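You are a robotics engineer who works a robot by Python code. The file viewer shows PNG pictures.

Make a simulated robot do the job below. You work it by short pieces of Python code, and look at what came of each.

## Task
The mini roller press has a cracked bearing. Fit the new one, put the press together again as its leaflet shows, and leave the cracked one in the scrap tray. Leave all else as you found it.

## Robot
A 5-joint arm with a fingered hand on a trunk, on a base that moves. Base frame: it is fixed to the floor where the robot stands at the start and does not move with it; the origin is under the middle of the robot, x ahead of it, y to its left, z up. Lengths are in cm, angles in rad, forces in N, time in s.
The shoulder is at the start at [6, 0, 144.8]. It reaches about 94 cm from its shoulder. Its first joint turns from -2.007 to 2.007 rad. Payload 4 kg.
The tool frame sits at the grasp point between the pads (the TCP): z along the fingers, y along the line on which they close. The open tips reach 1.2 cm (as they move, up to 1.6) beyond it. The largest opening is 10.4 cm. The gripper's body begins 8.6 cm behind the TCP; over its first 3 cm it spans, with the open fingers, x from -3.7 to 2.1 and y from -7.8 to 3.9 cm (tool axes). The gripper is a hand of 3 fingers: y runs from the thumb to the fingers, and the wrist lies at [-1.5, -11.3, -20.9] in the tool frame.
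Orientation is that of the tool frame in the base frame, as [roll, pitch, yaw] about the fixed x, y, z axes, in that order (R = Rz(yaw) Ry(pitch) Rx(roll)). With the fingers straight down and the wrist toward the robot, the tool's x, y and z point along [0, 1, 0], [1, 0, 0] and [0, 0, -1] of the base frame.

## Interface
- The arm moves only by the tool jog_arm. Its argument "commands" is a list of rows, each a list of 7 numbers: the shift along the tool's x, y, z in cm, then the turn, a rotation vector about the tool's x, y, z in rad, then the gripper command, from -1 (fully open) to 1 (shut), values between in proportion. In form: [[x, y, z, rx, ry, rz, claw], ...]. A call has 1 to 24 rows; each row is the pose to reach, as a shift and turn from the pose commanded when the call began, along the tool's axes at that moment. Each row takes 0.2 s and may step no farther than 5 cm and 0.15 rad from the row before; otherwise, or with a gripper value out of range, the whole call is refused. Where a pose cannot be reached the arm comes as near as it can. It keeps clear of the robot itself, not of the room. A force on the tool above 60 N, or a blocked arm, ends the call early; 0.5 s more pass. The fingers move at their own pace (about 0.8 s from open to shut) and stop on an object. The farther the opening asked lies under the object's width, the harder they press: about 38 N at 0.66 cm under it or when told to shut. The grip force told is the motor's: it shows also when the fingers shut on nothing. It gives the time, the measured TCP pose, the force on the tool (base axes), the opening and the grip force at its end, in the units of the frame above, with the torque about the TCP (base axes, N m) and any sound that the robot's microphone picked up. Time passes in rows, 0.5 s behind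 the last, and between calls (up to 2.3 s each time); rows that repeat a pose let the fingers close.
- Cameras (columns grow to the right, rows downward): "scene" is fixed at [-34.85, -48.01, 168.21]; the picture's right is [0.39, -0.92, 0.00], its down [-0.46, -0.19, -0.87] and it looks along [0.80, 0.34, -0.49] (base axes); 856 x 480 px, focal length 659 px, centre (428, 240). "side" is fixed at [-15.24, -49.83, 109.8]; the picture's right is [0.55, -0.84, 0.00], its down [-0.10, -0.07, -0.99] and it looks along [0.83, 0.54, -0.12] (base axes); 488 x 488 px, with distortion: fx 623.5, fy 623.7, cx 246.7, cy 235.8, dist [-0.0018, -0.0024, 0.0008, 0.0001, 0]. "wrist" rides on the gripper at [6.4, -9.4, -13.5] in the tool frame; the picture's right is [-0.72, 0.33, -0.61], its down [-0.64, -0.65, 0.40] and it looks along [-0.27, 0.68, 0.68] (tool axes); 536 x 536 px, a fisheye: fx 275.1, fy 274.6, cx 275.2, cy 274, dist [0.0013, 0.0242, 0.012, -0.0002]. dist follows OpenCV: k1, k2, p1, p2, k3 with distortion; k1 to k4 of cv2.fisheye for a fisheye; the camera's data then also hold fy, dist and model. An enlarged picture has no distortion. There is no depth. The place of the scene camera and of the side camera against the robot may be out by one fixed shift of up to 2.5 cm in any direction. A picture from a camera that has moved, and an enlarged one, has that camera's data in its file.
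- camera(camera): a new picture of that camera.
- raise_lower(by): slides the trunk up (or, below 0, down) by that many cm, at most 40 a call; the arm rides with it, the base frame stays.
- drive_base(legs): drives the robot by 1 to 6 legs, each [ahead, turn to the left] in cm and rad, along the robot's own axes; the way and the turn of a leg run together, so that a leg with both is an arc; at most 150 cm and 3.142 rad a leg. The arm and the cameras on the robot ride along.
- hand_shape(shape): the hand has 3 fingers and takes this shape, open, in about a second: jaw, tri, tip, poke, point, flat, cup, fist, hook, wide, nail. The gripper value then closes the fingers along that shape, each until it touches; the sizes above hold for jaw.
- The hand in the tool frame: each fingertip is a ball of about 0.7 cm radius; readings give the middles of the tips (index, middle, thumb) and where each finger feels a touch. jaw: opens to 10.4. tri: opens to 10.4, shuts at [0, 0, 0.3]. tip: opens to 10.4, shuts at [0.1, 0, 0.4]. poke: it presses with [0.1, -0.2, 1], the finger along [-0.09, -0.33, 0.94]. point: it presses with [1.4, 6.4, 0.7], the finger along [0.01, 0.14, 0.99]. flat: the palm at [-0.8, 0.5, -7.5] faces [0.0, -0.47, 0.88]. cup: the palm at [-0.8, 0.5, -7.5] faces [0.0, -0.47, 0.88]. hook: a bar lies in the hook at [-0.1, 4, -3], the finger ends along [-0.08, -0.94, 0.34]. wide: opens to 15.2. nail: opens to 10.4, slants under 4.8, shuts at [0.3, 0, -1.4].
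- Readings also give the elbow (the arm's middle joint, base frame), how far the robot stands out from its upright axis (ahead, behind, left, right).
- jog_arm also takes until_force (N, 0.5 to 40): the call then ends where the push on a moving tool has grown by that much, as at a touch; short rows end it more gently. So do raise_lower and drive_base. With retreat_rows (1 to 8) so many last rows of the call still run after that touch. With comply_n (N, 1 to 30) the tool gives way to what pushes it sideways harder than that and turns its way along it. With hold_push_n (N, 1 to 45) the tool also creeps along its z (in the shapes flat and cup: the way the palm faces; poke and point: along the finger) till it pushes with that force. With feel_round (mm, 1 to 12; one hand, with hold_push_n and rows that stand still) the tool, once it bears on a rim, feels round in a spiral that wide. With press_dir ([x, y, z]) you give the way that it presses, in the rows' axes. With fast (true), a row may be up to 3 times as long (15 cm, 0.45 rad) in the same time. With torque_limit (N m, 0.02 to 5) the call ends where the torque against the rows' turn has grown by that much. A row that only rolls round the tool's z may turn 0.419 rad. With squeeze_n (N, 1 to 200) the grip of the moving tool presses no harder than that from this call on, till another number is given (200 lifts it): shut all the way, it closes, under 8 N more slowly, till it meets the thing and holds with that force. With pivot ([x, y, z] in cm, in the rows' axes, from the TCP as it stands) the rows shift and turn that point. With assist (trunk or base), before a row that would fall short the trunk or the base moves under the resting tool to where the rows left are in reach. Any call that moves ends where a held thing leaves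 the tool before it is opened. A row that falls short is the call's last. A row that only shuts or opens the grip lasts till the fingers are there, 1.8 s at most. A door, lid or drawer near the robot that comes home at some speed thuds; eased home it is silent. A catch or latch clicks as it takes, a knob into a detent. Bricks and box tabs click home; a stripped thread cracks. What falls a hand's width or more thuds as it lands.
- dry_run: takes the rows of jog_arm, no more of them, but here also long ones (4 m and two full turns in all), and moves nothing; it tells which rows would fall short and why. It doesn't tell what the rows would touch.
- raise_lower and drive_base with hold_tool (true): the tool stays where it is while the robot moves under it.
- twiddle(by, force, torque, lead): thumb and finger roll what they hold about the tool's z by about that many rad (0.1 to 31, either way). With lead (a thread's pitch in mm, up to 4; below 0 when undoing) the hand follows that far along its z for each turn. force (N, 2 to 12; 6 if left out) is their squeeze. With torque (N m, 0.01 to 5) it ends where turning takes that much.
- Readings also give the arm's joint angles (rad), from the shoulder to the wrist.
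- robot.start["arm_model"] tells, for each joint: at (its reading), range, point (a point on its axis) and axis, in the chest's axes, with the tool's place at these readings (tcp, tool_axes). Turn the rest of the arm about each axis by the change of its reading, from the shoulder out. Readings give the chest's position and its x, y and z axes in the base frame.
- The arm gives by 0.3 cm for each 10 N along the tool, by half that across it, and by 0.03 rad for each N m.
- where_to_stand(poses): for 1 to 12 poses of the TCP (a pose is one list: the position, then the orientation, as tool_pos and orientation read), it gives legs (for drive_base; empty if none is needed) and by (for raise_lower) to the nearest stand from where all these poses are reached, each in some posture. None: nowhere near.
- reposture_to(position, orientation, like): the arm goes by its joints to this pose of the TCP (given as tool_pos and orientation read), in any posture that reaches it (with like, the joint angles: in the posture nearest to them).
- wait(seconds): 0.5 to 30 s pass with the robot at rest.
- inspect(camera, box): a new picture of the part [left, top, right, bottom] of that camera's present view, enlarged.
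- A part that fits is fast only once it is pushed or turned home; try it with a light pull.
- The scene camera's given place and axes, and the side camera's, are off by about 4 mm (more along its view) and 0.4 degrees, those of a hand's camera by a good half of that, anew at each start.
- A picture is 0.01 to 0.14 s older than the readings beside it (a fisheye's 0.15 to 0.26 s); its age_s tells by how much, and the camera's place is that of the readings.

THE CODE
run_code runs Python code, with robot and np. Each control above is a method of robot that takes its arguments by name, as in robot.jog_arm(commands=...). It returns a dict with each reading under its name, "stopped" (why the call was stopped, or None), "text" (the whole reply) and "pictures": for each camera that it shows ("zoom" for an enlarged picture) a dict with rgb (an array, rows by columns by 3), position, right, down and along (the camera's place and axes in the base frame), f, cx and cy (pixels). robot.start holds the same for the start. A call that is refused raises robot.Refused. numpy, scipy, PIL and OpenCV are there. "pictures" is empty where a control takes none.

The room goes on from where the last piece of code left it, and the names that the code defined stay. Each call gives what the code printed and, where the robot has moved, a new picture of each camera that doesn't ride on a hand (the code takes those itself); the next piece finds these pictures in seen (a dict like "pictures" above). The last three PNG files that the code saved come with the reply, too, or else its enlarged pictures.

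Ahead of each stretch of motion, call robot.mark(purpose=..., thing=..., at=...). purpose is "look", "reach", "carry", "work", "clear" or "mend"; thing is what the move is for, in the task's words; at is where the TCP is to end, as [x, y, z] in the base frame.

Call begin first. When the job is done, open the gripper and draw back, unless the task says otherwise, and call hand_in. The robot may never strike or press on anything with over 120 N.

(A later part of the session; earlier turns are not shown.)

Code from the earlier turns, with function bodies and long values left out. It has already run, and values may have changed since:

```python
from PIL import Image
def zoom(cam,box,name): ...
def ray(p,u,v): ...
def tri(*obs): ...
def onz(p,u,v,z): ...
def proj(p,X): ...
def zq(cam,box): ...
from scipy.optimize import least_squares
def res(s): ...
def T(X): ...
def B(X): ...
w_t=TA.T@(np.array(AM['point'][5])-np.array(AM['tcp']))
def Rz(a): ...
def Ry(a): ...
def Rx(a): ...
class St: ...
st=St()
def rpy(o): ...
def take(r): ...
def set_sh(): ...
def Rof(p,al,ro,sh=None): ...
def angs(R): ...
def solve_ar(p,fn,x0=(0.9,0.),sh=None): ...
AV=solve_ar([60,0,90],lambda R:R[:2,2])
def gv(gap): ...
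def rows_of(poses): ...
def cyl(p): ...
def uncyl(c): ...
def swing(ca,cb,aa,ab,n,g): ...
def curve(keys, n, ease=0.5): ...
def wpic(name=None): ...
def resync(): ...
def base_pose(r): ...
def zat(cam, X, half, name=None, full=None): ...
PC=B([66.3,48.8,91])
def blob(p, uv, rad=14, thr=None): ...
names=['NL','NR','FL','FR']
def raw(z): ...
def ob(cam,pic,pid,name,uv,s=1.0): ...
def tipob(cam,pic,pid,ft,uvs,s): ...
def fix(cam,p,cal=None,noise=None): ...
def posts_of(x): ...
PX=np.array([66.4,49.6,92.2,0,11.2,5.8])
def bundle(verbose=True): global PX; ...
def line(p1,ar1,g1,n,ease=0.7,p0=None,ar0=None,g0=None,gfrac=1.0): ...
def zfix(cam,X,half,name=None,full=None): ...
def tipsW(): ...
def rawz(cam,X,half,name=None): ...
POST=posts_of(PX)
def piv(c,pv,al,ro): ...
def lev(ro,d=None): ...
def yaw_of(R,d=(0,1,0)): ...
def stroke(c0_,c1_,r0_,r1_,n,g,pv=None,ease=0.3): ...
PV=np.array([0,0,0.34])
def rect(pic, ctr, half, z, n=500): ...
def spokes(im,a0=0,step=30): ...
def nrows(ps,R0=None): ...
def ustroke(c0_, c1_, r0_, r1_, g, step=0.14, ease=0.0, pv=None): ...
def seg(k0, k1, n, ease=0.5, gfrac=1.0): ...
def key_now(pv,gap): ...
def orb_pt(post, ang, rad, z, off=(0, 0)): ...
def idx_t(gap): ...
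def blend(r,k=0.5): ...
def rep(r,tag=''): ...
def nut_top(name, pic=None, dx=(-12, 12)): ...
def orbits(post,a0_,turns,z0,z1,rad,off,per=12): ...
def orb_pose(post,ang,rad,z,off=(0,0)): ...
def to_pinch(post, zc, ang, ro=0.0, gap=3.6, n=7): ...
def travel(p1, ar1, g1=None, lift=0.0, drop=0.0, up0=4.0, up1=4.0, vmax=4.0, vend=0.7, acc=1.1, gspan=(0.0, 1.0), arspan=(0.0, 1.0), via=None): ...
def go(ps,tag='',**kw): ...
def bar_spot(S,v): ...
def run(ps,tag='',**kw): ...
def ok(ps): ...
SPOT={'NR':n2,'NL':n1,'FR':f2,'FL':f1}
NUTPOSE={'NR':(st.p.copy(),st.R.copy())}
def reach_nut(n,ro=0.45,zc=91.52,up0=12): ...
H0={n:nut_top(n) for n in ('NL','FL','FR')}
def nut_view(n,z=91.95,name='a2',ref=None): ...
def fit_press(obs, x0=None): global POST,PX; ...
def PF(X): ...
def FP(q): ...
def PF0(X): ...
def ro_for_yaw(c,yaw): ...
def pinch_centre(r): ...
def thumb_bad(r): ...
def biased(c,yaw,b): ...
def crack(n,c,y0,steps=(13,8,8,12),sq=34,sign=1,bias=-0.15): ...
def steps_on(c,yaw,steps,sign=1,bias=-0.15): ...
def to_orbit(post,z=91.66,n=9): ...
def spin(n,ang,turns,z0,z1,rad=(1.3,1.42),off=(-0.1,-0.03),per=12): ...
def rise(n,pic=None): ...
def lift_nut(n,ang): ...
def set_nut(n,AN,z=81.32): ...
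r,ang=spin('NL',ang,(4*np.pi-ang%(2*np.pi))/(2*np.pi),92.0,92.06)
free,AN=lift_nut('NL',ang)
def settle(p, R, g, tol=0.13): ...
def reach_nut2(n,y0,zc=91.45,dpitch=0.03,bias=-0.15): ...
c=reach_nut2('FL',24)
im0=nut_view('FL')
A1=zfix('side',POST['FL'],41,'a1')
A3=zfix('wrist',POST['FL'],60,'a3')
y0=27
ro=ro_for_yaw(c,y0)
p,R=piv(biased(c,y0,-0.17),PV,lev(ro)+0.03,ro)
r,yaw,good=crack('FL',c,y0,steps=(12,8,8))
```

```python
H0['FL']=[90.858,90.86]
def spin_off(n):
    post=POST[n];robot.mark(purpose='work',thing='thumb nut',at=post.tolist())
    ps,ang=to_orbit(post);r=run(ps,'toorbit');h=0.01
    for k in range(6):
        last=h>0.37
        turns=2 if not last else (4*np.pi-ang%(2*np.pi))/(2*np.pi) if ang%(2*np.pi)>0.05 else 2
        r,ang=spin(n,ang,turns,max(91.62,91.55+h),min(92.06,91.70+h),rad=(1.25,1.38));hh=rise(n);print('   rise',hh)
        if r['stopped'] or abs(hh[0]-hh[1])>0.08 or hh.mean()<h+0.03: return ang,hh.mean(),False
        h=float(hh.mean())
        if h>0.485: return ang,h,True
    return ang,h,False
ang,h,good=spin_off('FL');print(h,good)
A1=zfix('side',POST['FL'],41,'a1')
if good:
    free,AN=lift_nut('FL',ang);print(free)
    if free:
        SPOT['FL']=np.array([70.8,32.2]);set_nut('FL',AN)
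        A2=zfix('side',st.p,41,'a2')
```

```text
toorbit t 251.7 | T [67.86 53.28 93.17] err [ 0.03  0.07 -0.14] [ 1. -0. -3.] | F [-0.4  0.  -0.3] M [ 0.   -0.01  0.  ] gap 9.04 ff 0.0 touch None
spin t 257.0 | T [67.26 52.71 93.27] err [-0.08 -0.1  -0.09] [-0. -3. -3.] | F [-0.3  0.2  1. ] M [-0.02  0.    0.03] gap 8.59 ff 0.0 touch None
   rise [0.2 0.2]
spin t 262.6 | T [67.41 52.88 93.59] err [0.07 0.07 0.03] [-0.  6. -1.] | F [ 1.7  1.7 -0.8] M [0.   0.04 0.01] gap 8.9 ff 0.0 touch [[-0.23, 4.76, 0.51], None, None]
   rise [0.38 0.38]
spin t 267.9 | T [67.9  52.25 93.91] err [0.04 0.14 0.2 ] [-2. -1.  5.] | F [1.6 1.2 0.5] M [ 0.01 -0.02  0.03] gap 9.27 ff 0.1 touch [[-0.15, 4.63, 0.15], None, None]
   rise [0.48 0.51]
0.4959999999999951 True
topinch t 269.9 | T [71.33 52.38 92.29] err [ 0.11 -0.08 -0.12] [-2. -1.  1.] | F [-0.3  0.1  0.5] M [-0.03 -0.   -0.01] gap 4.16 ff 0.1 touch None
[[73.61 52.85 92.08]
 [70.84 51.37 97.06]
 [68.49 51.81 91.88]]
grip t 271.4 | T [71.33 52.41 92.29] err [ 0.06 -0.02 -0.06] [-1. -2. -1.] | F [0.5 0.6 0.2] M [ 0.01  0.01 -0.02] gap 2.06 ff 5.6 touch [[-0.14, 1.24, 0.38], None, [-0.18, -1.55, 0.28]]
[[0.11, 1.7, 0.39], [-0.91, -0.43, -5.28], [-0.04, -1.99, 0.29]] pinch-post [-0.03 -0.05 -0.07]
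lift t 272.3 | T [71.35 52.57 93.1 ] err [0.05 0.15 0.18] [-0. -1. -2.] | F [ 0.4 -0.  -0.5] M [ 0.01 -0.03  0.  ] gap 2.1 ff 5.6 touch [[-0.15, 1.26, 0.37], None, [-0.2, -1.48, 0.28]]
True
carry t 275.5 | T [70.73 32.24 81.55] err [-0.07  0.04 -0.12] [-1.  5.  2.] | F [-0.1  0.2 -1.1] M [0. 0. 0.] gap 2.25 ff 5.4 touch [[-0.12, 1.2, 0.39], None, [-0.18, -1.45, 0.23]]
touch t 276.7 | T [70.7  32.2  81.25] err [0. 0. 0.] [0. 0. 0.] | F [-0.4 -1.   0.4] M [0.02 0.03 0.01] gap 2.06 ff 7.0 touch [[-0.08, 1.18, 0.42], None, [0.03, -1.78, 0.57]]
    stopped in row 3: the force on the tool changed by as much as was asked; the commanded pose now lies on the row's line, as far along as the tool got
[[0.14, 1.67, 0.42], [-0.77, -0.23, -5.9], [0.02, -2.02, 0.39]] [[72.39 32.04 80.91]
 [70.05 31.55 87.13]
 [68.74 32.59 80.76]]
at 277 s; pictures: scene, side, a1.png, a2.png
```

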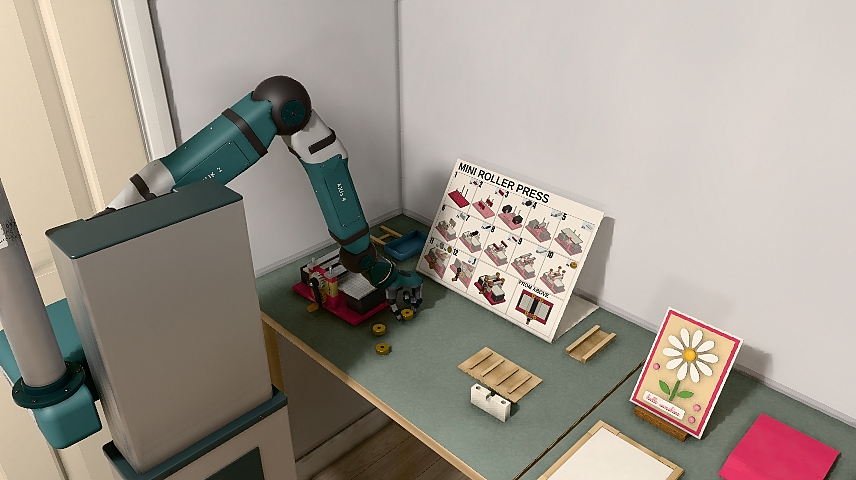

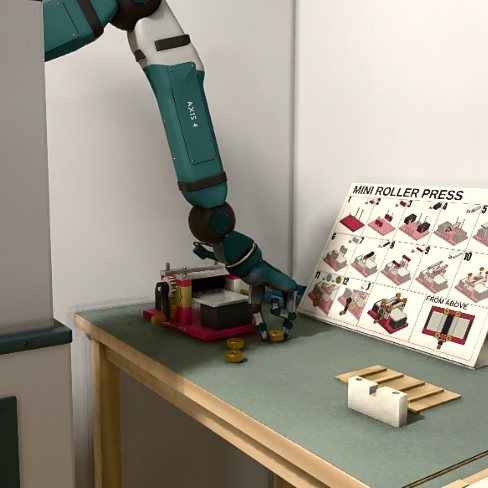

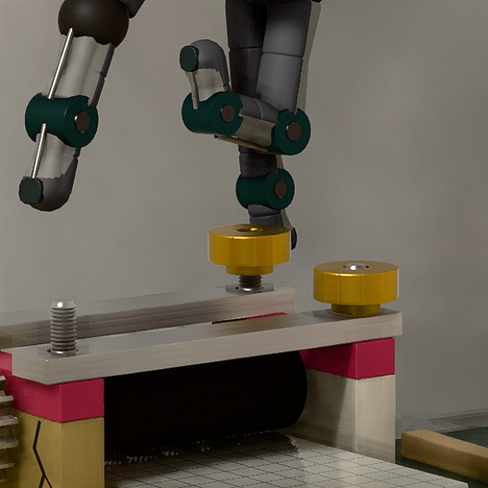

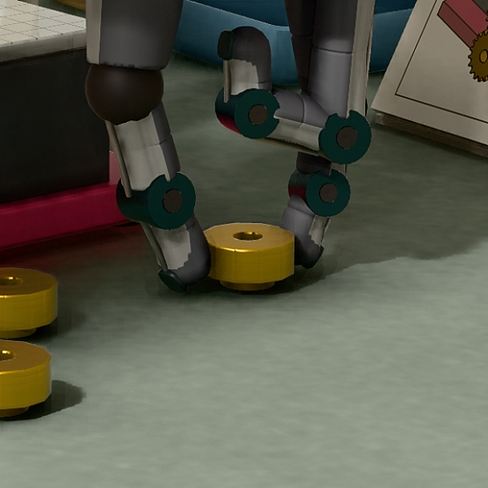

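```python
robot.mark(purpose='clear',thing='thumb nut',at=(st.p+[0,0,2]).tolist())
r=run([(st.p,st.R,gv(3.9))],'open')
c=reach_nut2('FR',27,bias=-0.2)
im0=nut_view('FR')
e=st.mR.T@(pinch_centre(st.r)-POST['FR']);print('offset in tool axes',e)
if -0.38<e[0]<-0.03 and abs(e[1])<0.3 and -0.7<pinch_centre(st.r)[2]-POST['FR'][2]<-0.42:
    r,yaw,good=crack('FR',c,27,steps=(12,7,5));print(good,yaw)
Image.fromarray(np.hstack([im0,nut_view('FR'),spokes(rect(zfix('wrist',POST['FR'],45),POST['FR'],1.8,91.95,400),0)])).save('a2.png')
```

```text
open t 278.0 | T [70.72 32.21 81.27] err [0.02 0.01 0.02] [0. 0. 0.] | F [0.2 0.  0.4] M [-0.    0.01  0.  ] gap 4.25 ff 0.1 touch [None, None, [0.36, -3.49, 1.16]]
reach FR t 281.0 | T [71.54 46.49 92.12] err [-0.06 -0.05  0.04] [-4. -5.  3.] | F [-0.3 -0.2  1. ] M [-0.01  0.01 -0.01] gap 3.82 ff 0.1 touch None
down t 281.6 | T [71.64 46.45 91.81] err [ 0.04 -0.09  0.03] [-4. -5.  3.] | F [-0.8  1.1  0.1] M [ 0.02 -0.02 -0.04] gap 3.82 ff 0.1 touch None
[[0.04, 2.58, 0.37], [-0.86, -0.36, -4.8], [0.04, -2.61, 0.31]] [[73.98 47.56 91.51]
 [70.94 46.76 96.64]
 [69.35 45.22 91.44]] mid-post [ 0.1  -0.24 -0.54]
offset in tool axes [-0.09 -0.03  0.59]
grip t 283.1 | T [71.62 46.41 91.86] err [-0.01 -0.09  0.07] [-2. -2.  2.] | F [-0.1 -0.5  0.3] M [-0.02 -0.01  0.01] gap 2.12 ff 7.4 touch [[0.05, 1.27, 0.43], None, [0.02, -1.54, 0.49]]
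grip t 283.9 | T [71.61 46.39 91.86] err [-0.01 -0.07  0.03] [-1. -1.  1.] | F [-0.6 -1.   0.7] M [-0.06  0.03 -0.03] gap 2.1 ff 15.6 touch [[0.06, 1.27, 0.43], None, [0.08, -1.37, 0.42]]
[[-0.01, 1.67, 0.38], [-0.76, -0.3, -5.83], [-0.02, -1.83, 0.26]] pinch-post [ 0.04 -0.38 -0.45]
step 39 t 285.2 | T [71.45 46.62 91.79] err [-0.09 -0.01  0.04] [ 4.  3. -5.] | F [-2.3 -0.4  2.2] M [-0.05  0.11 -0.15] gap 1.81 ff 33.6 touch [[0.13, 1.35, 0.4], None, [0.12, -1.2, 0.26]]
[[-0.01, 1.67, 0.38], [-0.77, -0.31, -5.87], [0.16, -1.73, 0.3]]
step 46 t 286.2 | T [71.33 46.56 91.86] err [-0.19 -0.1   0.14] [  9.   6. -11.] | F [-2.7  0.5  5.5] M [-0.08  0.17 -0.29] gap 1.72 ff 33.5 touch [[0.16, 1.48, 0.33], None, [0.2, -1.19, 0.34]]
[[-0.04, 1.84, 0.44], [-0.77, -0.31, -5.87], [0.27, -1.64, 0.18]]
step 51 t 287.0 | T [71.29 46.57 91.82] err [-0.19 -0.11  0.13] [  9.  10. -13.] | F [-2.8  0.7  4. ] M [-0.04  0.12 -0.26] gap 1.72 ff 34.0 touch [[0.1, 1.45, 0.41], None, [0.19, -1.23, 0.32]]
[[-0.04, 1.84, 0.44], [-0.77, -0.31, -5.87], [0.27, -1.64, 0.18]]
True 51
at 287 s; pictures: scene, side, a2.png
```

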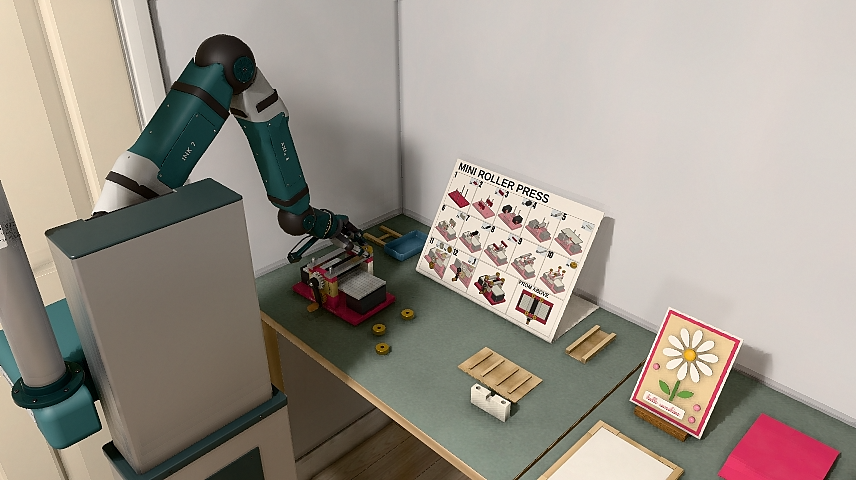

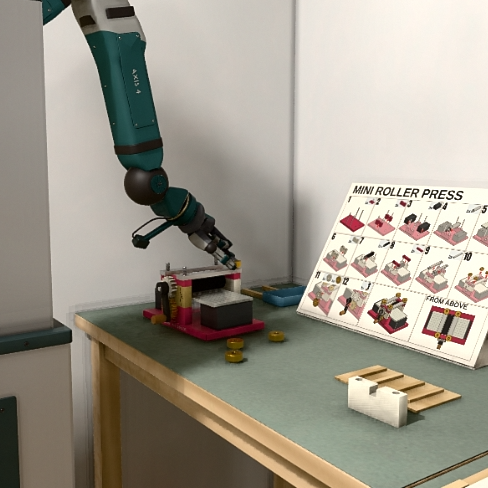

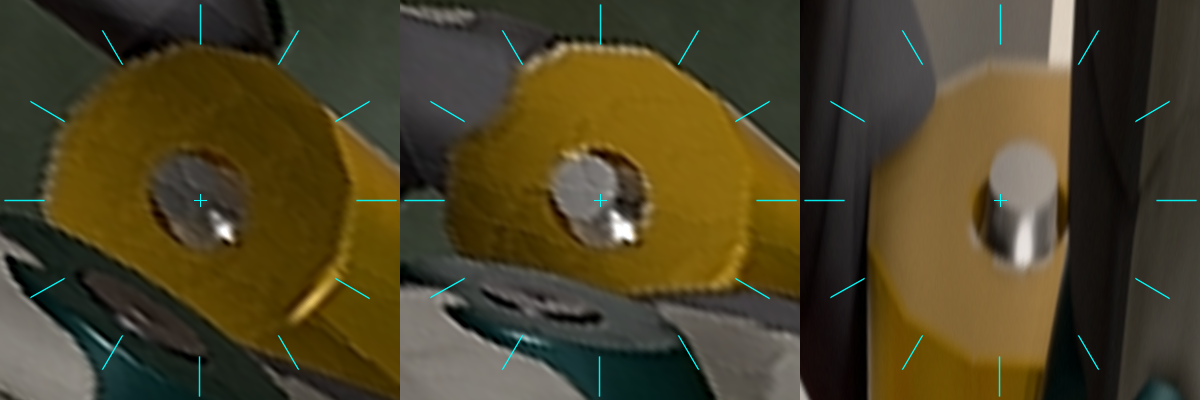

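```python
r=robot.wait(seconds=0.5);take(r);print('M',T(r['wrist_torque']).round(2),'F',T(r['mean force']).round(1),r['fingertips'],r['finger_force'])
Image.fromarray(np.hstack([im0,nut_view('FR')])).save('a2.png')
```

```text
M [ 0.11 -0.03 -0.17] F [-2.  -0.2  2. ] [[0.07, 1.7, 0.38], [-0.77, -0.31, -5.87], [-0.11, -1.72, 0.29]] 34.2
at 290 s; pictures: scene, side, a2.png
```

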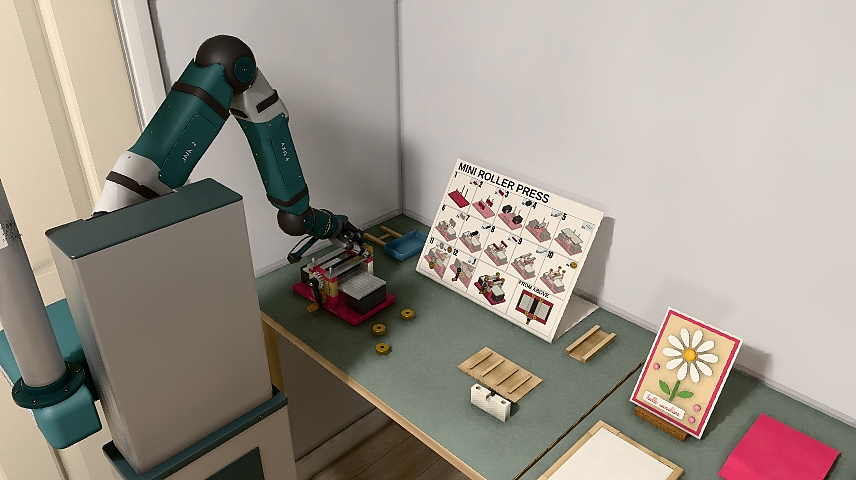

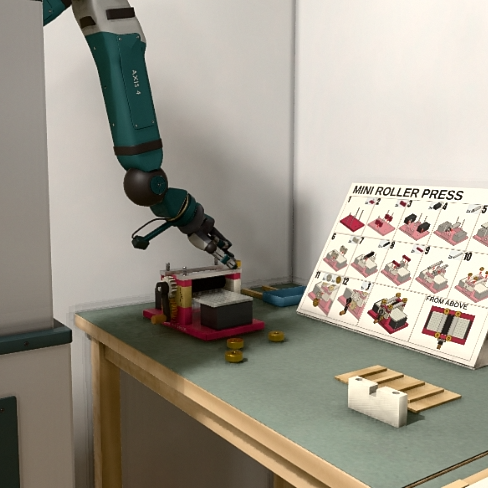

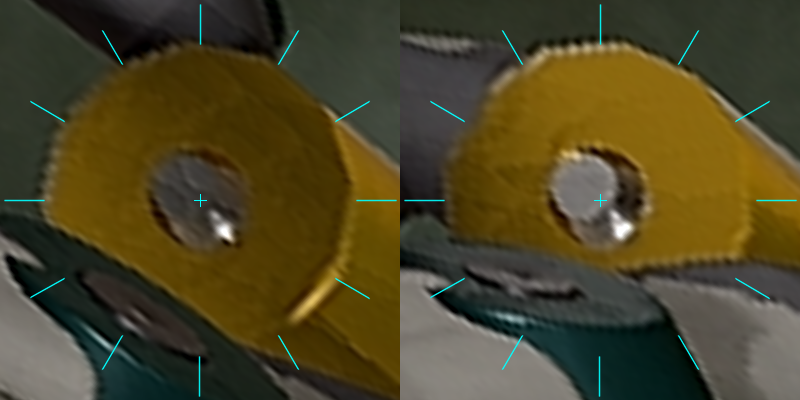

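```python
ra=ro_for_yaw(c,51);rb=ro_for_yaw(c,31)
ps=[(st.p,st.R,gv(3.5))]+ustroke(biased(c,51,-0.15),biased(c,31,-0.15),ra,rb,gv(3.5))
r=run(ps,'back');print('mid-post',T(pinch_centre(r)-POST['FR']))
r,yaw,good=crack('FR',c,31,steps=(11,8),sq=28);print(good,yaw)
Image.fromarray(np.hstack([im0,nut_view('FR')])).save('a2.png')
if good and abs(r['wrist_torque'][2])<0.08:
    ang,h,good=spin_off('FR');print(h,good)
    A1=zfix('side',POST['FR'],41,'a1')
```

```text
back t 294.9 | T [71.47 46.7  91.73] err [-0.1   0.1  -0.04] [ 7.  7. -8.] | F [-0.4 -1.6  0.7] M [0.03 0.01 0.  ] gap 3.43 ff 0.1 touch None
mid-post [-0.11 -0.06 -0.62]
grip t 296.5 | T [71.52 46.83 91.78] err [0.01 0.18 0.03] [2. 2. 2.] | F [ 0.3 -0.3  0.3] M [-0.02 -0.02  0.12] gap 2.18 ff 14.5 touch [[-0.11, 1.29, 0.45], None, [-0.01, -1.59, 0.39]]
grip t 297.1 | T [71.5  46.83 91.76] err [-0.02  0.08 -0.  ] [2. 2. 2.] | F [ 0.1 -1.   0.1] M [ 0.   -0.01  0.11] gap 2.03 ff 28.2 touch [[-0.03, 1.18, 0.41], None, [-0.12, -1.53, 0.2]]
[[0.0, 1.52, 0.28], [-0.84, -0.27, -5.75], [-0.25, -1.96, 0.32]] pinch-post [-0.13 -0.1  -0.5 ]
step 42 t 298.4 | T [71.51 46.73 91.79] err [-0.02  0.08  0.05] [-0.  3. -2.] | F [-3.2  0.5  0.9] M [ 0.    0.08 -0.05] gap 1.9 ff 25.2 touch [[0.02, 1.26, 0.35], None, [0.2, -1.47, 0.17]]
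[[-0.04, 1.59, 0.46], [-0.82, -0.26, -5.92], [0.17, -1.83, 0.22]]
step 50 t 299.7 | T [71.5  46.67 91.77] err [ 0.01 -0.01  0.07] [ 1. -2. -4.] | F [-0.9  2.5  0.5] M [-0.01  0.04 -0.08] gap 1.89 ff 27.4 touch [[-0.01, 1.28, 0.4], None, [0.2, -1.32, 0.08]]
[[-0.04, 1.59, 0.46], [-0.82, -0.38, -5.95], [0.17, -1.83, 0.22]]
True 50
at 300 s; pictures: scene, side, a2.png
```

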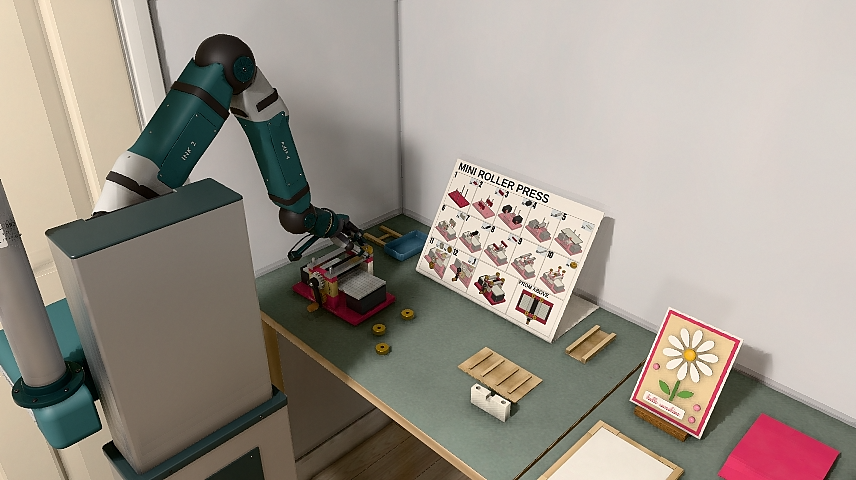

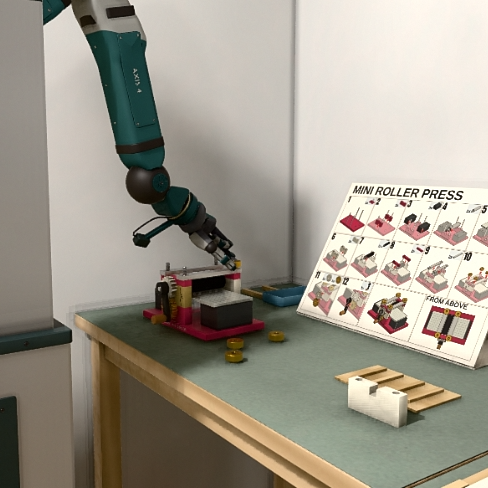

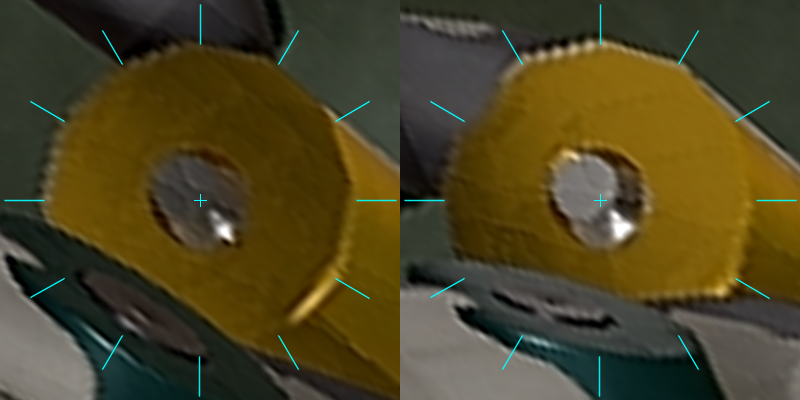

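```python
r,yaw,good=steps_on(c,50,(3,));Image.fromarray(np.hstack([im0,nut_view('FR')])).save('a2.png')
ang,h,good=spin_off('FR');print(h,good)
A1=zfix('side',POST['FR'],41,'a1')
if good:
    free,AN=lift_nut('FR',ang);print(free)
    if free:
        SPOT['FR']=np.array([66.8,25.6]);set_nut('FR',AN)
        A2=zfix('side',st.p,41,'a3')
```

```text
step 53 t 303.0 | T [71.5  46.85 91.65] err [ 0.02  0.15 -0.02] [ 6. -6. -3.] | F [-1.5  1.8 -0.2] M [ 0.1  -0.06 -0.05] gap 1.91 ff 28.0 touch [[0.02, 1.15, 0.32], None, [0.07, -1.41, 0.13]]
[[-0.04, 1.59, 0.46], [-0.82, -0.38, -5.95], [0.0, -1.79, 0.22]]
toorbit t 305.8 | T [68.08 47.88 93.27] err [-0.07  0.06 -0.04] [ 0. -0. -5.] | F [ 0.2 -0.3 -0.9] M [-0.01 -0.03 -0.01] gap 8.85 ff 0.1 touch None
spin t 311.0 | T [67.64 47.46 93.35] err [-0.01  0.01 -0.01] [-0. -4.  4.] | F [0.2 0.6 0.5] M [ 0.01 -0.03  0.  ] gap 8.24 ff 0.2 touch None
   rise [0.22 0.21]
spin t 316.5 | T [67.77 47.46 93.62] err [0.12 0.01 0.06] [-2. -3.  3.] | F [ 3.1  1.  -0.3] M [-0.01 -0.    0.03] gap 9.22 ff 0.1 touch [[-0.28, 4.62, 0.34], None, None]
   rise [0.36 0.37]
spin t 322.0 | T [67.66 47.37 93.62] err [ 0.01 -0.08 -0.09] [-1. -5.  3.] | F [ 1.2  2.  -0.8] M [0.06 0.01 0.05] gap 8.98 ff 0.1 touch [[-0.26, 4.77, 0.53], None, None]
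   rise [0.5  0.49]
0.4939999999999998 True
topinch t 324.0 | T [71.56 46.49 92.33] err [ 0.01 -0.14 -0.08] [-4.  1. -2.] | F [1.  0.2 0.6] M [-0.   -0.02  0.  ] gap 3.93 ff 16.8 touch None
[[74.17 46.73 92.04]
 [71.02 45.63 97.01]
 [68.75 46.29 91.89]]
grip t 325.1 | T [71.57 46.52 92.36] err [ 0.02 -0.04 -0.01] [1. 4. 0.] | F [ 0.1 -0.  -0. ] M [-0.   -0.02 -0.01] gap 2.28 ff 12.5 touch [[0.17, 1.23, 0.33], None, [0.14, -1.41, 0.31]]
[[0.11, 1.68, 0.39], [-0.86, -0.4, -5.28], [-0.01, -1.88, 0.29]] pinch-post [-0.08 -0.07  0.01]
lift t 326.0 | T [71.63 46.63 92.89] err [ 0.06  0.09 -0.07] [ 0.  2. -1.] | F [-0.2 -0.3 -0.9] M [-0.01 -0.03 -0.01] gap 2.22 ff 11.7 touch [[0.06, 1.23, 0.4], None, [0.03, -1.43, 0.28]]
True
carry t 329.1 | T [66.85 25.68 81.77] err [0.05 0.08 0.1 ] [ 3.  4. -4.] | F [-0.7 -0.2 -1.1] M [ 0.   -0.01 -0.01] gap 2.22 ff 12.2 touch [[0.05, 1.2, 0.41], None, [0.02, -1.38, 0.3]]
touch t 330.3 | T [66.86 25.64 81.32] err [0. 0. 0.] [0. 0. 0.] | F [ 0.8 -0.1  0.5] M [ 0.03  0.02 -0.03] gap 2.24 ff 12.4 touch [[0.11, 1.21, 0.41], None, [0.13, -1.45, 0.47]]
    stopped in row 3: the force on the tool changed by as much as was asked; the commanded pose now lies on the row's line, as far along as the tool got
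[[0.11, 1.68, 0.39], [-0.86, -0.36, -5.87], [-0.01, -1.88, 0.29]] [[68.5  25.21 81.02]
 [65.97 25.03 87.17]
 [65.09 26.22 80.94]]
at 330 s; pictures: scene, side, a2.png, a1.png, a3.png
```

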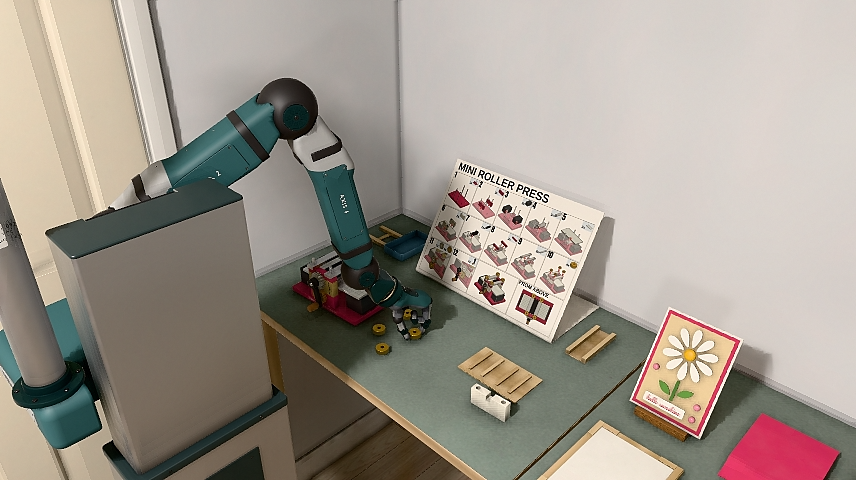

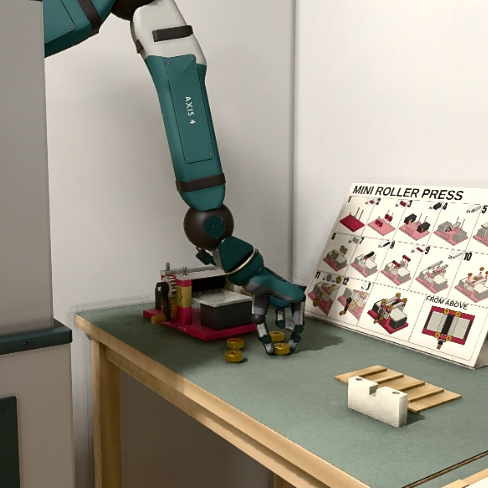

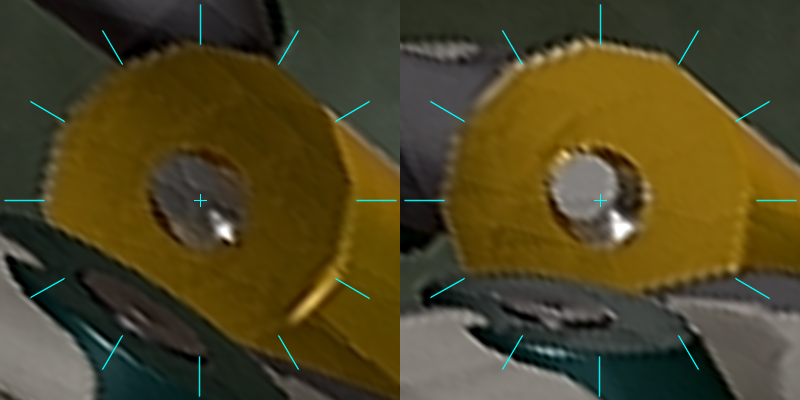

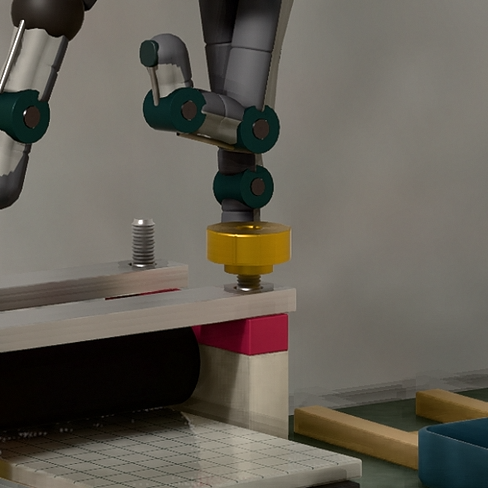

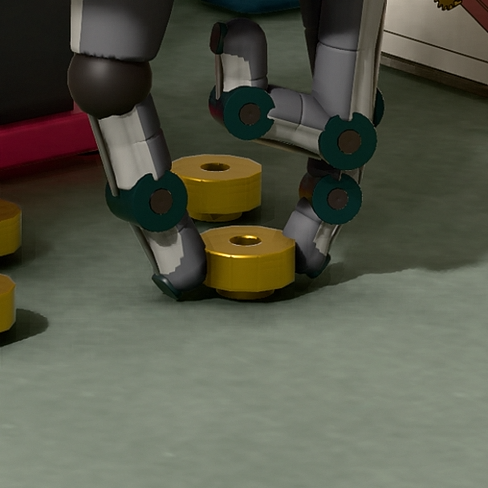

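```python
robot.mark(purpose='clear',thing='thumb nut',at=B([63,44,102]).tolist())
r=run([(st.p,st.R,gv(3.9))],'open')
ps=travel(B([62,44,103]),[AV[0]-0.05,-0.3],gv(3.9),lift=2.0,up0=12,up1=0,arspan=(0.2,1));assert ok(ps)
r=go(ps,'up')
def cross_ar(p,yaw,sh=None,x0=(0.75,-0.8)):
    d=B([np.cos(np.radians(yaw)),np.sin(np.radians(yaw)),0])
    return solve_ar(p,lambda R:np.cross(R[:,1],d),x0,sh)
pyaw=np.degrees(PX[3])
for vs in (-14,-17,-20,-23):
    sh=B([16.8,vs,117.9]);out=[]
    for n,q in [('barR',[0,-2.92,90.1]),('barL',[0,2.92,90.1]),('capN',[-5.63,0,89.2]),('capF',[5.63,0,89.2]),('roll',[0,0,88])]:
        p=FP(q);ar=cross_ar(p,90+pyaw,sh);R=Rof(p,*ar,sh);W=p+R@w_t
        out.append((n,round(np.degrees(np.arccos(-R[2,2]))),round(np.linalg.norm(W-sh),1)))
    print(vs,out)
A1=zfix('side',PC+[0,0,-3],58,'a1');A2=zfix('scene',PC+[0,0,-2],40,'a2');A3=zfix('wrist',PC+[0,0,-2],85,'a3')
for A in (A1,A2,A3): print({n:proj(A,POST[n])[0].round(0).tolist() for n in names})
```

```text
open t 331.6 | T [66.87 25.63 81.35] err [ 0.01 -0.01  0.03] [ 3. -1. -2.] | F [0.3 0.1 1. ] M [0.04 0.08 0.  ] gap 4.18 ff 0.0 touch [None, None, [0.36, -3.36, 1.2]]
up t 334.5 | T [ 61.73  43.98 102.95] err [-0.27 -0.02 -0.05] [-2. -7.  4.] | F [ 0.4  0.5 -0.1] M [ 0.01 -0.03 -0.01] gap 3.85 ff 0.0 touch None
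-14 [('barR', 41, np.float64(62.0)), ('barL', 37, np.float64(67.0)), ('capN', 34, np.float64(61.9)), ('capF', 44, np.float64(67.5)), ('roll', 39, np.float64(64.9))]
-17 [('barR', 39, np.float64(64.6)), ('barL', 35, np.float64(69.7)), ('capN', 33, np.float64(64.7)), ('capF', 41, np.float64(70.2)), ('roll', 37, np.float64(67.5))]
-20 [('barR', 37, np.float64(67.3)), ('barL', 34, np.float64(72.5)), ('capN', 31, np.float64(67.4)), ('capF', 39, np.float64(72.8)), ('roll', 35, np.float64(70.2))]
-23 [('barR', 35, np.float64(70.0)), ('barL', 32, np.float64(75.2)), ('capN', 30, np.float64(70.2)), ('capF', 38, np.float64(75.5)), ('roll', 34, np.float64(72.9))]
{'NL': [91.0, 157.0], 'NR': [162.0, 174.0], 'FL': [295.0, 134.0], 'FR': [369.0, 149.0]}
{'NL': [253.0, 205.0], 'NR': [355.0, 258.0], 'FL': [469.0, 96.0], 'FR': [571.0, 144.0]}
{'NL': [156.0, 232.0], 'NR': [267.0, 381.0], 'FL': [393.0, 114.0], 'FR': [464.0, 226.0]}
at 335 s; pictures: scene, side, a1.png, a2.png, a3.png
```

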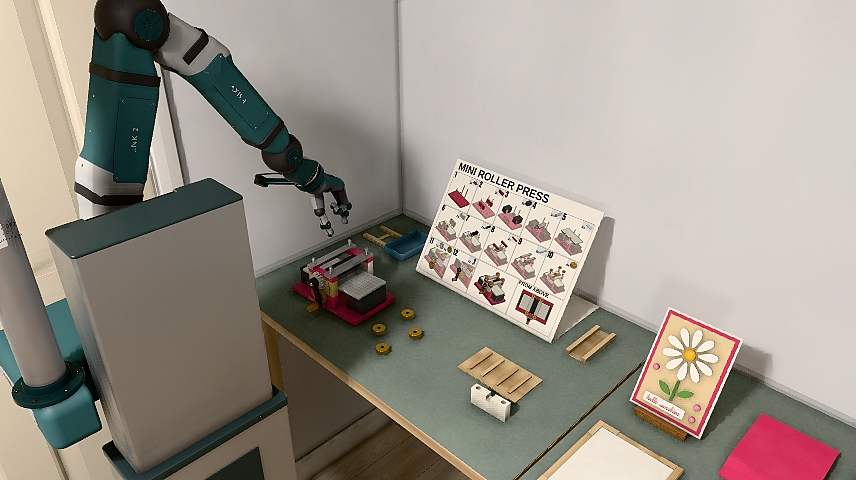

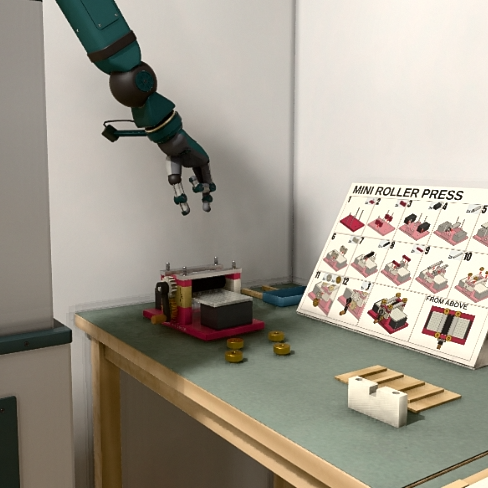

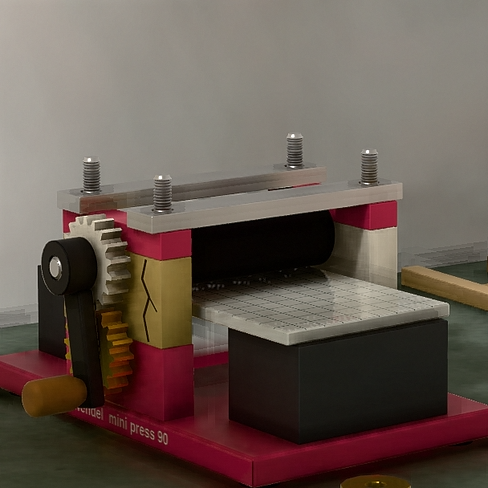

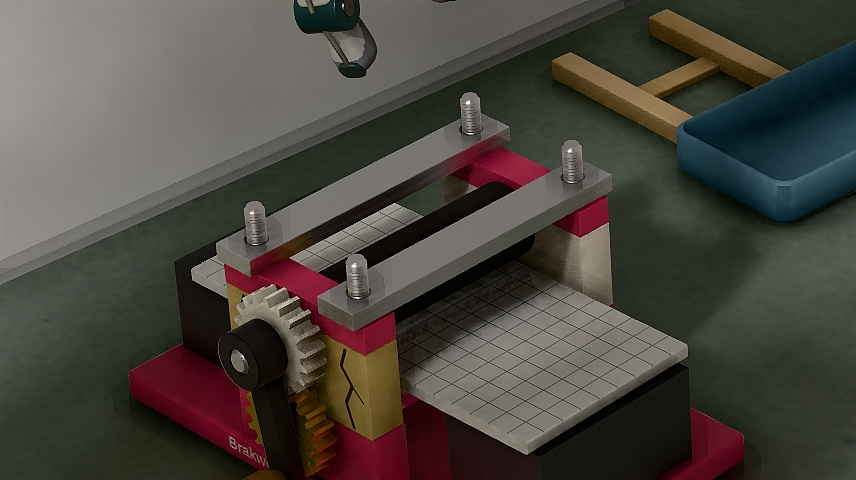

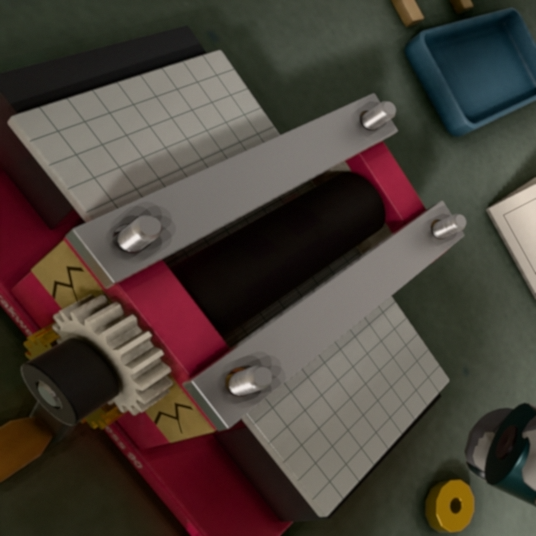

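```python
for n,a_,b_ in [('barR near top R',(352,316),(152,215)),('barR near bot R',(352,331),(152,232)),('barR near top L',(317,297),(127,209)),('barR far top R',(612,175),(403,182)),('barL near top R',(251,262),(79,198)),('barL near top L',(216,244),(57,192)),('cap RF bot',(366,355),(160,259)),('cap RB bot',(397,338),(192,256)),('bear RF bot',(372,440),(162,347)),('far cap RF bot',(581,237),(370,230)),('far cap RB bot',(609,222),(398,227)),('shaft',(238,362),(55,267)),('bed NR',(528,444),(290,334)),('bed FR',(688,347),(449,305))]:
    X,e=tri((A2,*a_),(A1,*b_));print(n,PF(X),e)
N2=zfix('scene',B([64.5,29.5,81]),45,'a2');N1=zfix('side',B([64.5,29.5,81]),48,'a1')
for n in names: print(n,proj(N2,B([*SPOT[n],81.1])).round(0),proj(N1,B([*SPOT[n],81.1])).round(0))
A4=zfix('side',FP([-8,0,85.5]),41,'a3')
```

```text
barR near top R [-6.92 -4.09 90.54] [0.018, 0.018]
barR near bot R [-6.83 -3.92 89.77] [0.028, 0.028]
barR near top L [-6.88 -2.05 90.5 ] [0.005, 0.005]
barR far top R [ 6.78 -3.99 90.52] [0.009, 0.009]
barL near top R [-6.9   1.82 90.45] [0.048, 0.048]
barL near top L [-6.85  3.89 90.41] [0.006, 0.006]
cap RF bot [-6.51 -4.13 88.6 ] [0.031, 0.031]
cap RB bot [-4.82 -4.01 88.5 ] [0.006, 0.006]
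bear RF bot [-6.47 -4.09 84.72] [0.017, 0.017]
far cap RF bot [ 4.89 -4.01 88.51] [0.017, 0.017]
far cap RB bot [ 6.52 -3.96 88.44] [0.006, 0.006]
shaft [-9.33 -0.05 87.93] [0.006, 0.006]
bed NR [ -4.09 -10.26  86.1 ] [0.002, 0.002]
bed FR [  4.54 -10.17  86.15] [0.011, 0.011]
NL [[339. 225.]] [[134. 219.]]
NR [[360. 328.]] [[131. 282.]]
FL [[498. 146.]] [[351. 183.]]
FR [[540. 253.]] [[378. 249.]]
at 335 s; pictures: a2.png, a1.png, a3.png
```

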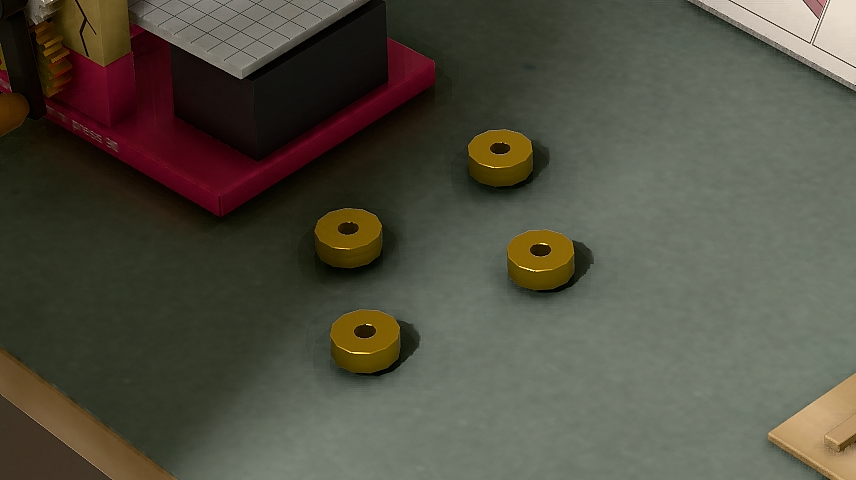

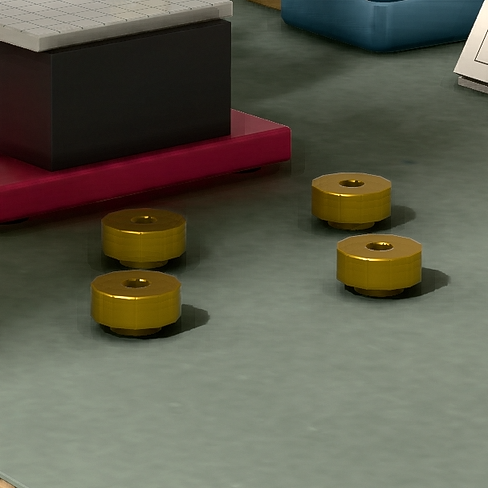

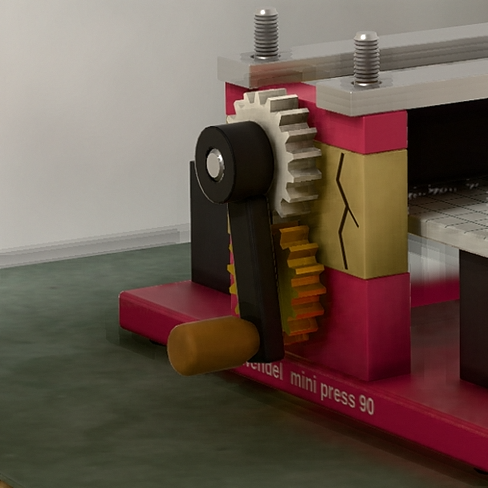

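```python
NUTXY={}
for n,a_,b_ in [('NL',(348,228),(144,220)),('NR',(365,331),(136,283)),('FL',(500,148),(351,183)),('FR',(540,250),(379,246))]:
    X,e=tri((N2,*a_),(N1,*b_));NUTXY[n]=X;print(n,T(X),e)
robot.mark(purpose='reach',thing='tie bar',at=FP([0,-2.95,90.3]).tolist())
T0=zfix('side',st.mp+[0,0,2],41)
r=robot.hand_shape(shape='nail');take(r);rep(r,'nail');print(r['fingertips'])
r=run([(st.p,st.R,gv(2.8))],'gap');print(r['fingertips'])
T1=zfix('side',st.mp+[0,0,2],41);T2=zfix('scene',st.mp+[0,0,2],40,'a2');T3=zfix('wrist',st.mp,60,'a3')
Image.fromarray(np.hstack([T0['rgb'],T1['rgb']])).save('a1.png');print(proj(T1,tipsW()))
```

```text
NL [62.32 32.44 81.15] [0.003, 0.003]
NR [58.26 26.89 81.17] [0.006, 0.006]
FL [70.64 31.95 81.2 ] [0.013, 0.013]
FR [66.86 25.65 81.18] [0.001, 0.001]
nail t 335.4 | T [ 61.77  44.04 103.01] err [-0.09  0.05  0.04] [-0. -3.  2.] | F [-0.4 -0.1  0. ] M [ 0.   -0.01  0.  ] gap 9.42 ff 0.0 touch None
[[0.09, 5.49, 0.4], [-0.94, -0.33, -4.81], [-0.05, -5.86, 0.25]]
gap t 337.6 | T [ 61.77  44.04 103.01] err [-0.09  0.05  0.04] [-0. -3.  2.] | F [0.1 0.1 0. ] M [-0.01  0.02 -0.02] gap 2.72 ff 0.0 touch None
[[0.26, 1.91, -1.37], [-0.94, -0.33, -4.81], [0.19, -2.1, -1.58]]
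[[280.82 257.82]
 [240.74 143.61]
 [191.72 261.08]]
at 338 s; pictures: scene, side, a2.png, a3.png, a1.png
```

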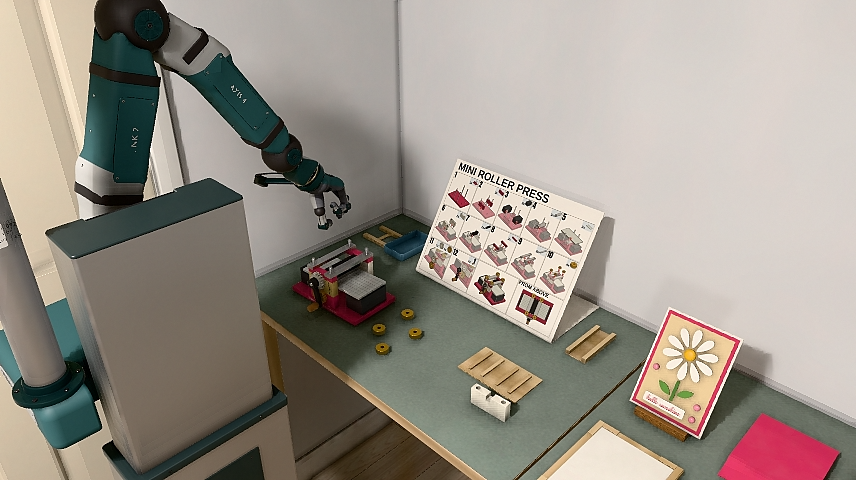

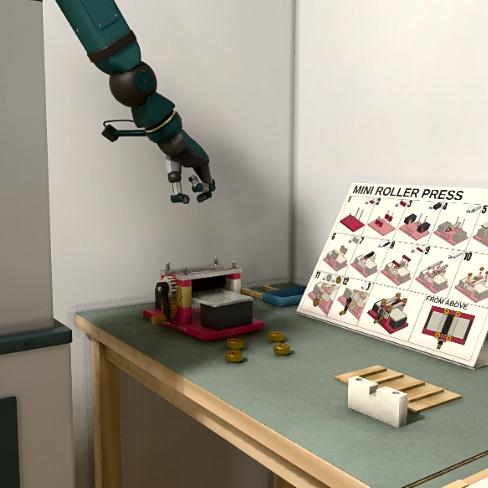

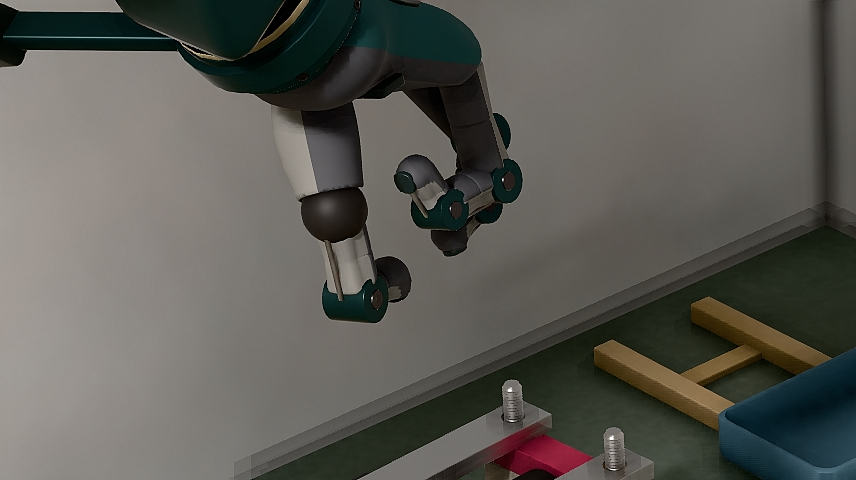

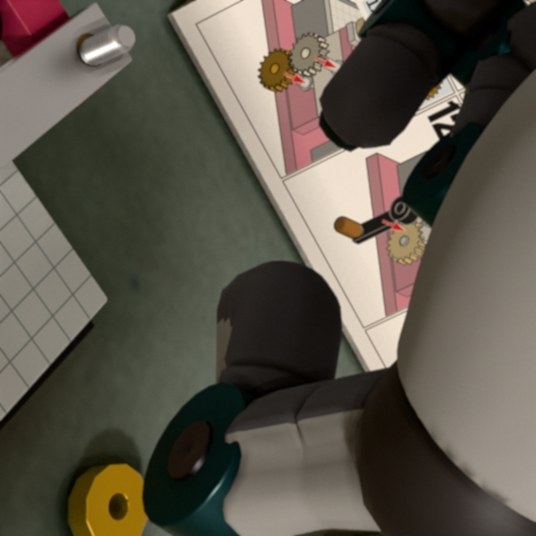

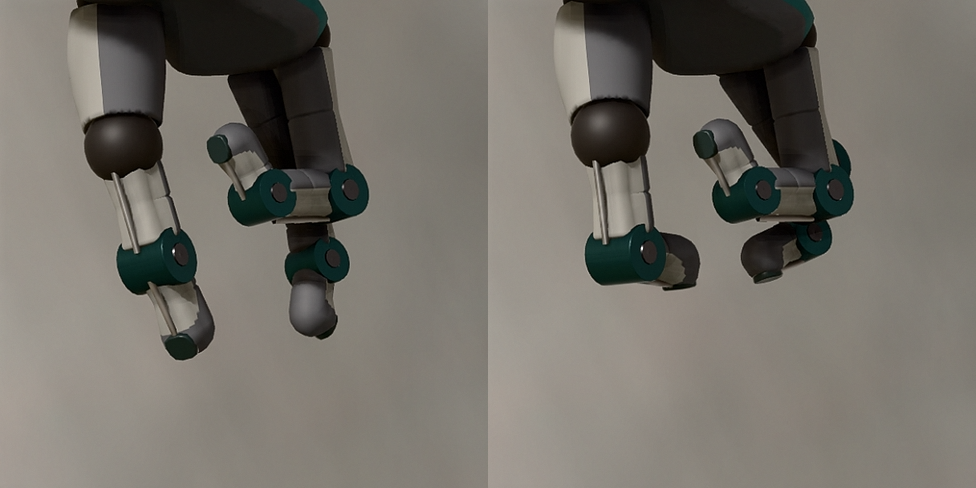

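```python
r=robot.hand_shape(shape='tip');take(r);st.g=-1.0
def drive(d,turn=0.0):
    r=robot.drive_base(legs=[[d,turn]]);take(r);resync();rep(r,'drive');print('base',base_pose(r),'shoulder',T(st.sh));return r
robot.mark(purpose='reach',thing='tie bar',at=FP([0,2.95,90.6]).tolist())
r=drive(1.3-T(st.sh)[1])
PVB=np.array([0.03,0,0.33])
def cross_pose(c,yaw,pv=None,eps=0.0):
    # pinch line level (tilted by eps, index side down) and square to the direction yaw; pv at c
    pv=PVB if pv is None else pv
    a=np.radians(yaw+90);d=B([np.cos(a)*np.cos(eps),np.sin(a)*np.cos(eps),-np.sin(eps)])
    o=least_squares(lambda x:np.cross(piv(c,pv,x[0],x[1])[1][:,1],d),(0.7,-0.85),xtol=1e-12,ftol=1e-12)
    return (*piv(c,pv,*o.x),o.x)
cL=FP([0,2.95,90.4]);p,R,ar=cross_pose(cL+[0,0,3.0],pyaw);print(ar,np.degrees(np.arccos(-R[2,2])))
ps=travel(p,ar,gv(2.7),up0=0,up1=6,arspan=(0,0.85),gspan=(0,0.7));print(len(ps))
if ok(ps):
    r=go(ps,'over barL');print(r['fingertips'],[PF(x).round(2) for x in tipsW()])
    W=wpic('w');A3=zfix('wrist',FP([-1,1,90.5]),90,'a3',W);print({n:proj(A3,POST[n])[0].round(0).tolist() for n in names})
    A1=zfix('side',cL,50,'a1')
```

```text
drive t 341.1 | T [ 61.75   4.64 102.98] err [0. 0. 0.] [0. 0. 0.] | F [0.1 1.2 0.6] M [-0.04  0.02  0.02] gap 9.77 ff 0.0 touch None
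base [16.67 -4.46 89.77] shoulder [ 16.61   1.32 117.92]
[ 0.55 -1.09] 49.13993468369697
17
over barL t 345.1 | T [65.42 52.2  93.62] err [ 0.04  0.04 -0.02] [-7.  4.  1.] | F [-0.1 -0.7 -0.3] M [-0.02 -0.03  0.01] gap 2.61 ff 0.0 touch None
[[-0.01, 2.02, 0.38], [-0.9, -0.38, -4.71], [-0.03, -2.05, 0.26]] [array([ 0.1 ,  5.  , 93.36]), array([-3.14,  2.63, 97.4 ]), array([ 0.03,  0.93, 93.48])]
{'NL': [383.0, 43.0], 'NR': [216.0, 270.0], 'FL': [421.0, 312.0], 'FR': [335.0, 501.0]}
at 345 s; pictures: scene, side, w.png, a3.png, a1.png
```

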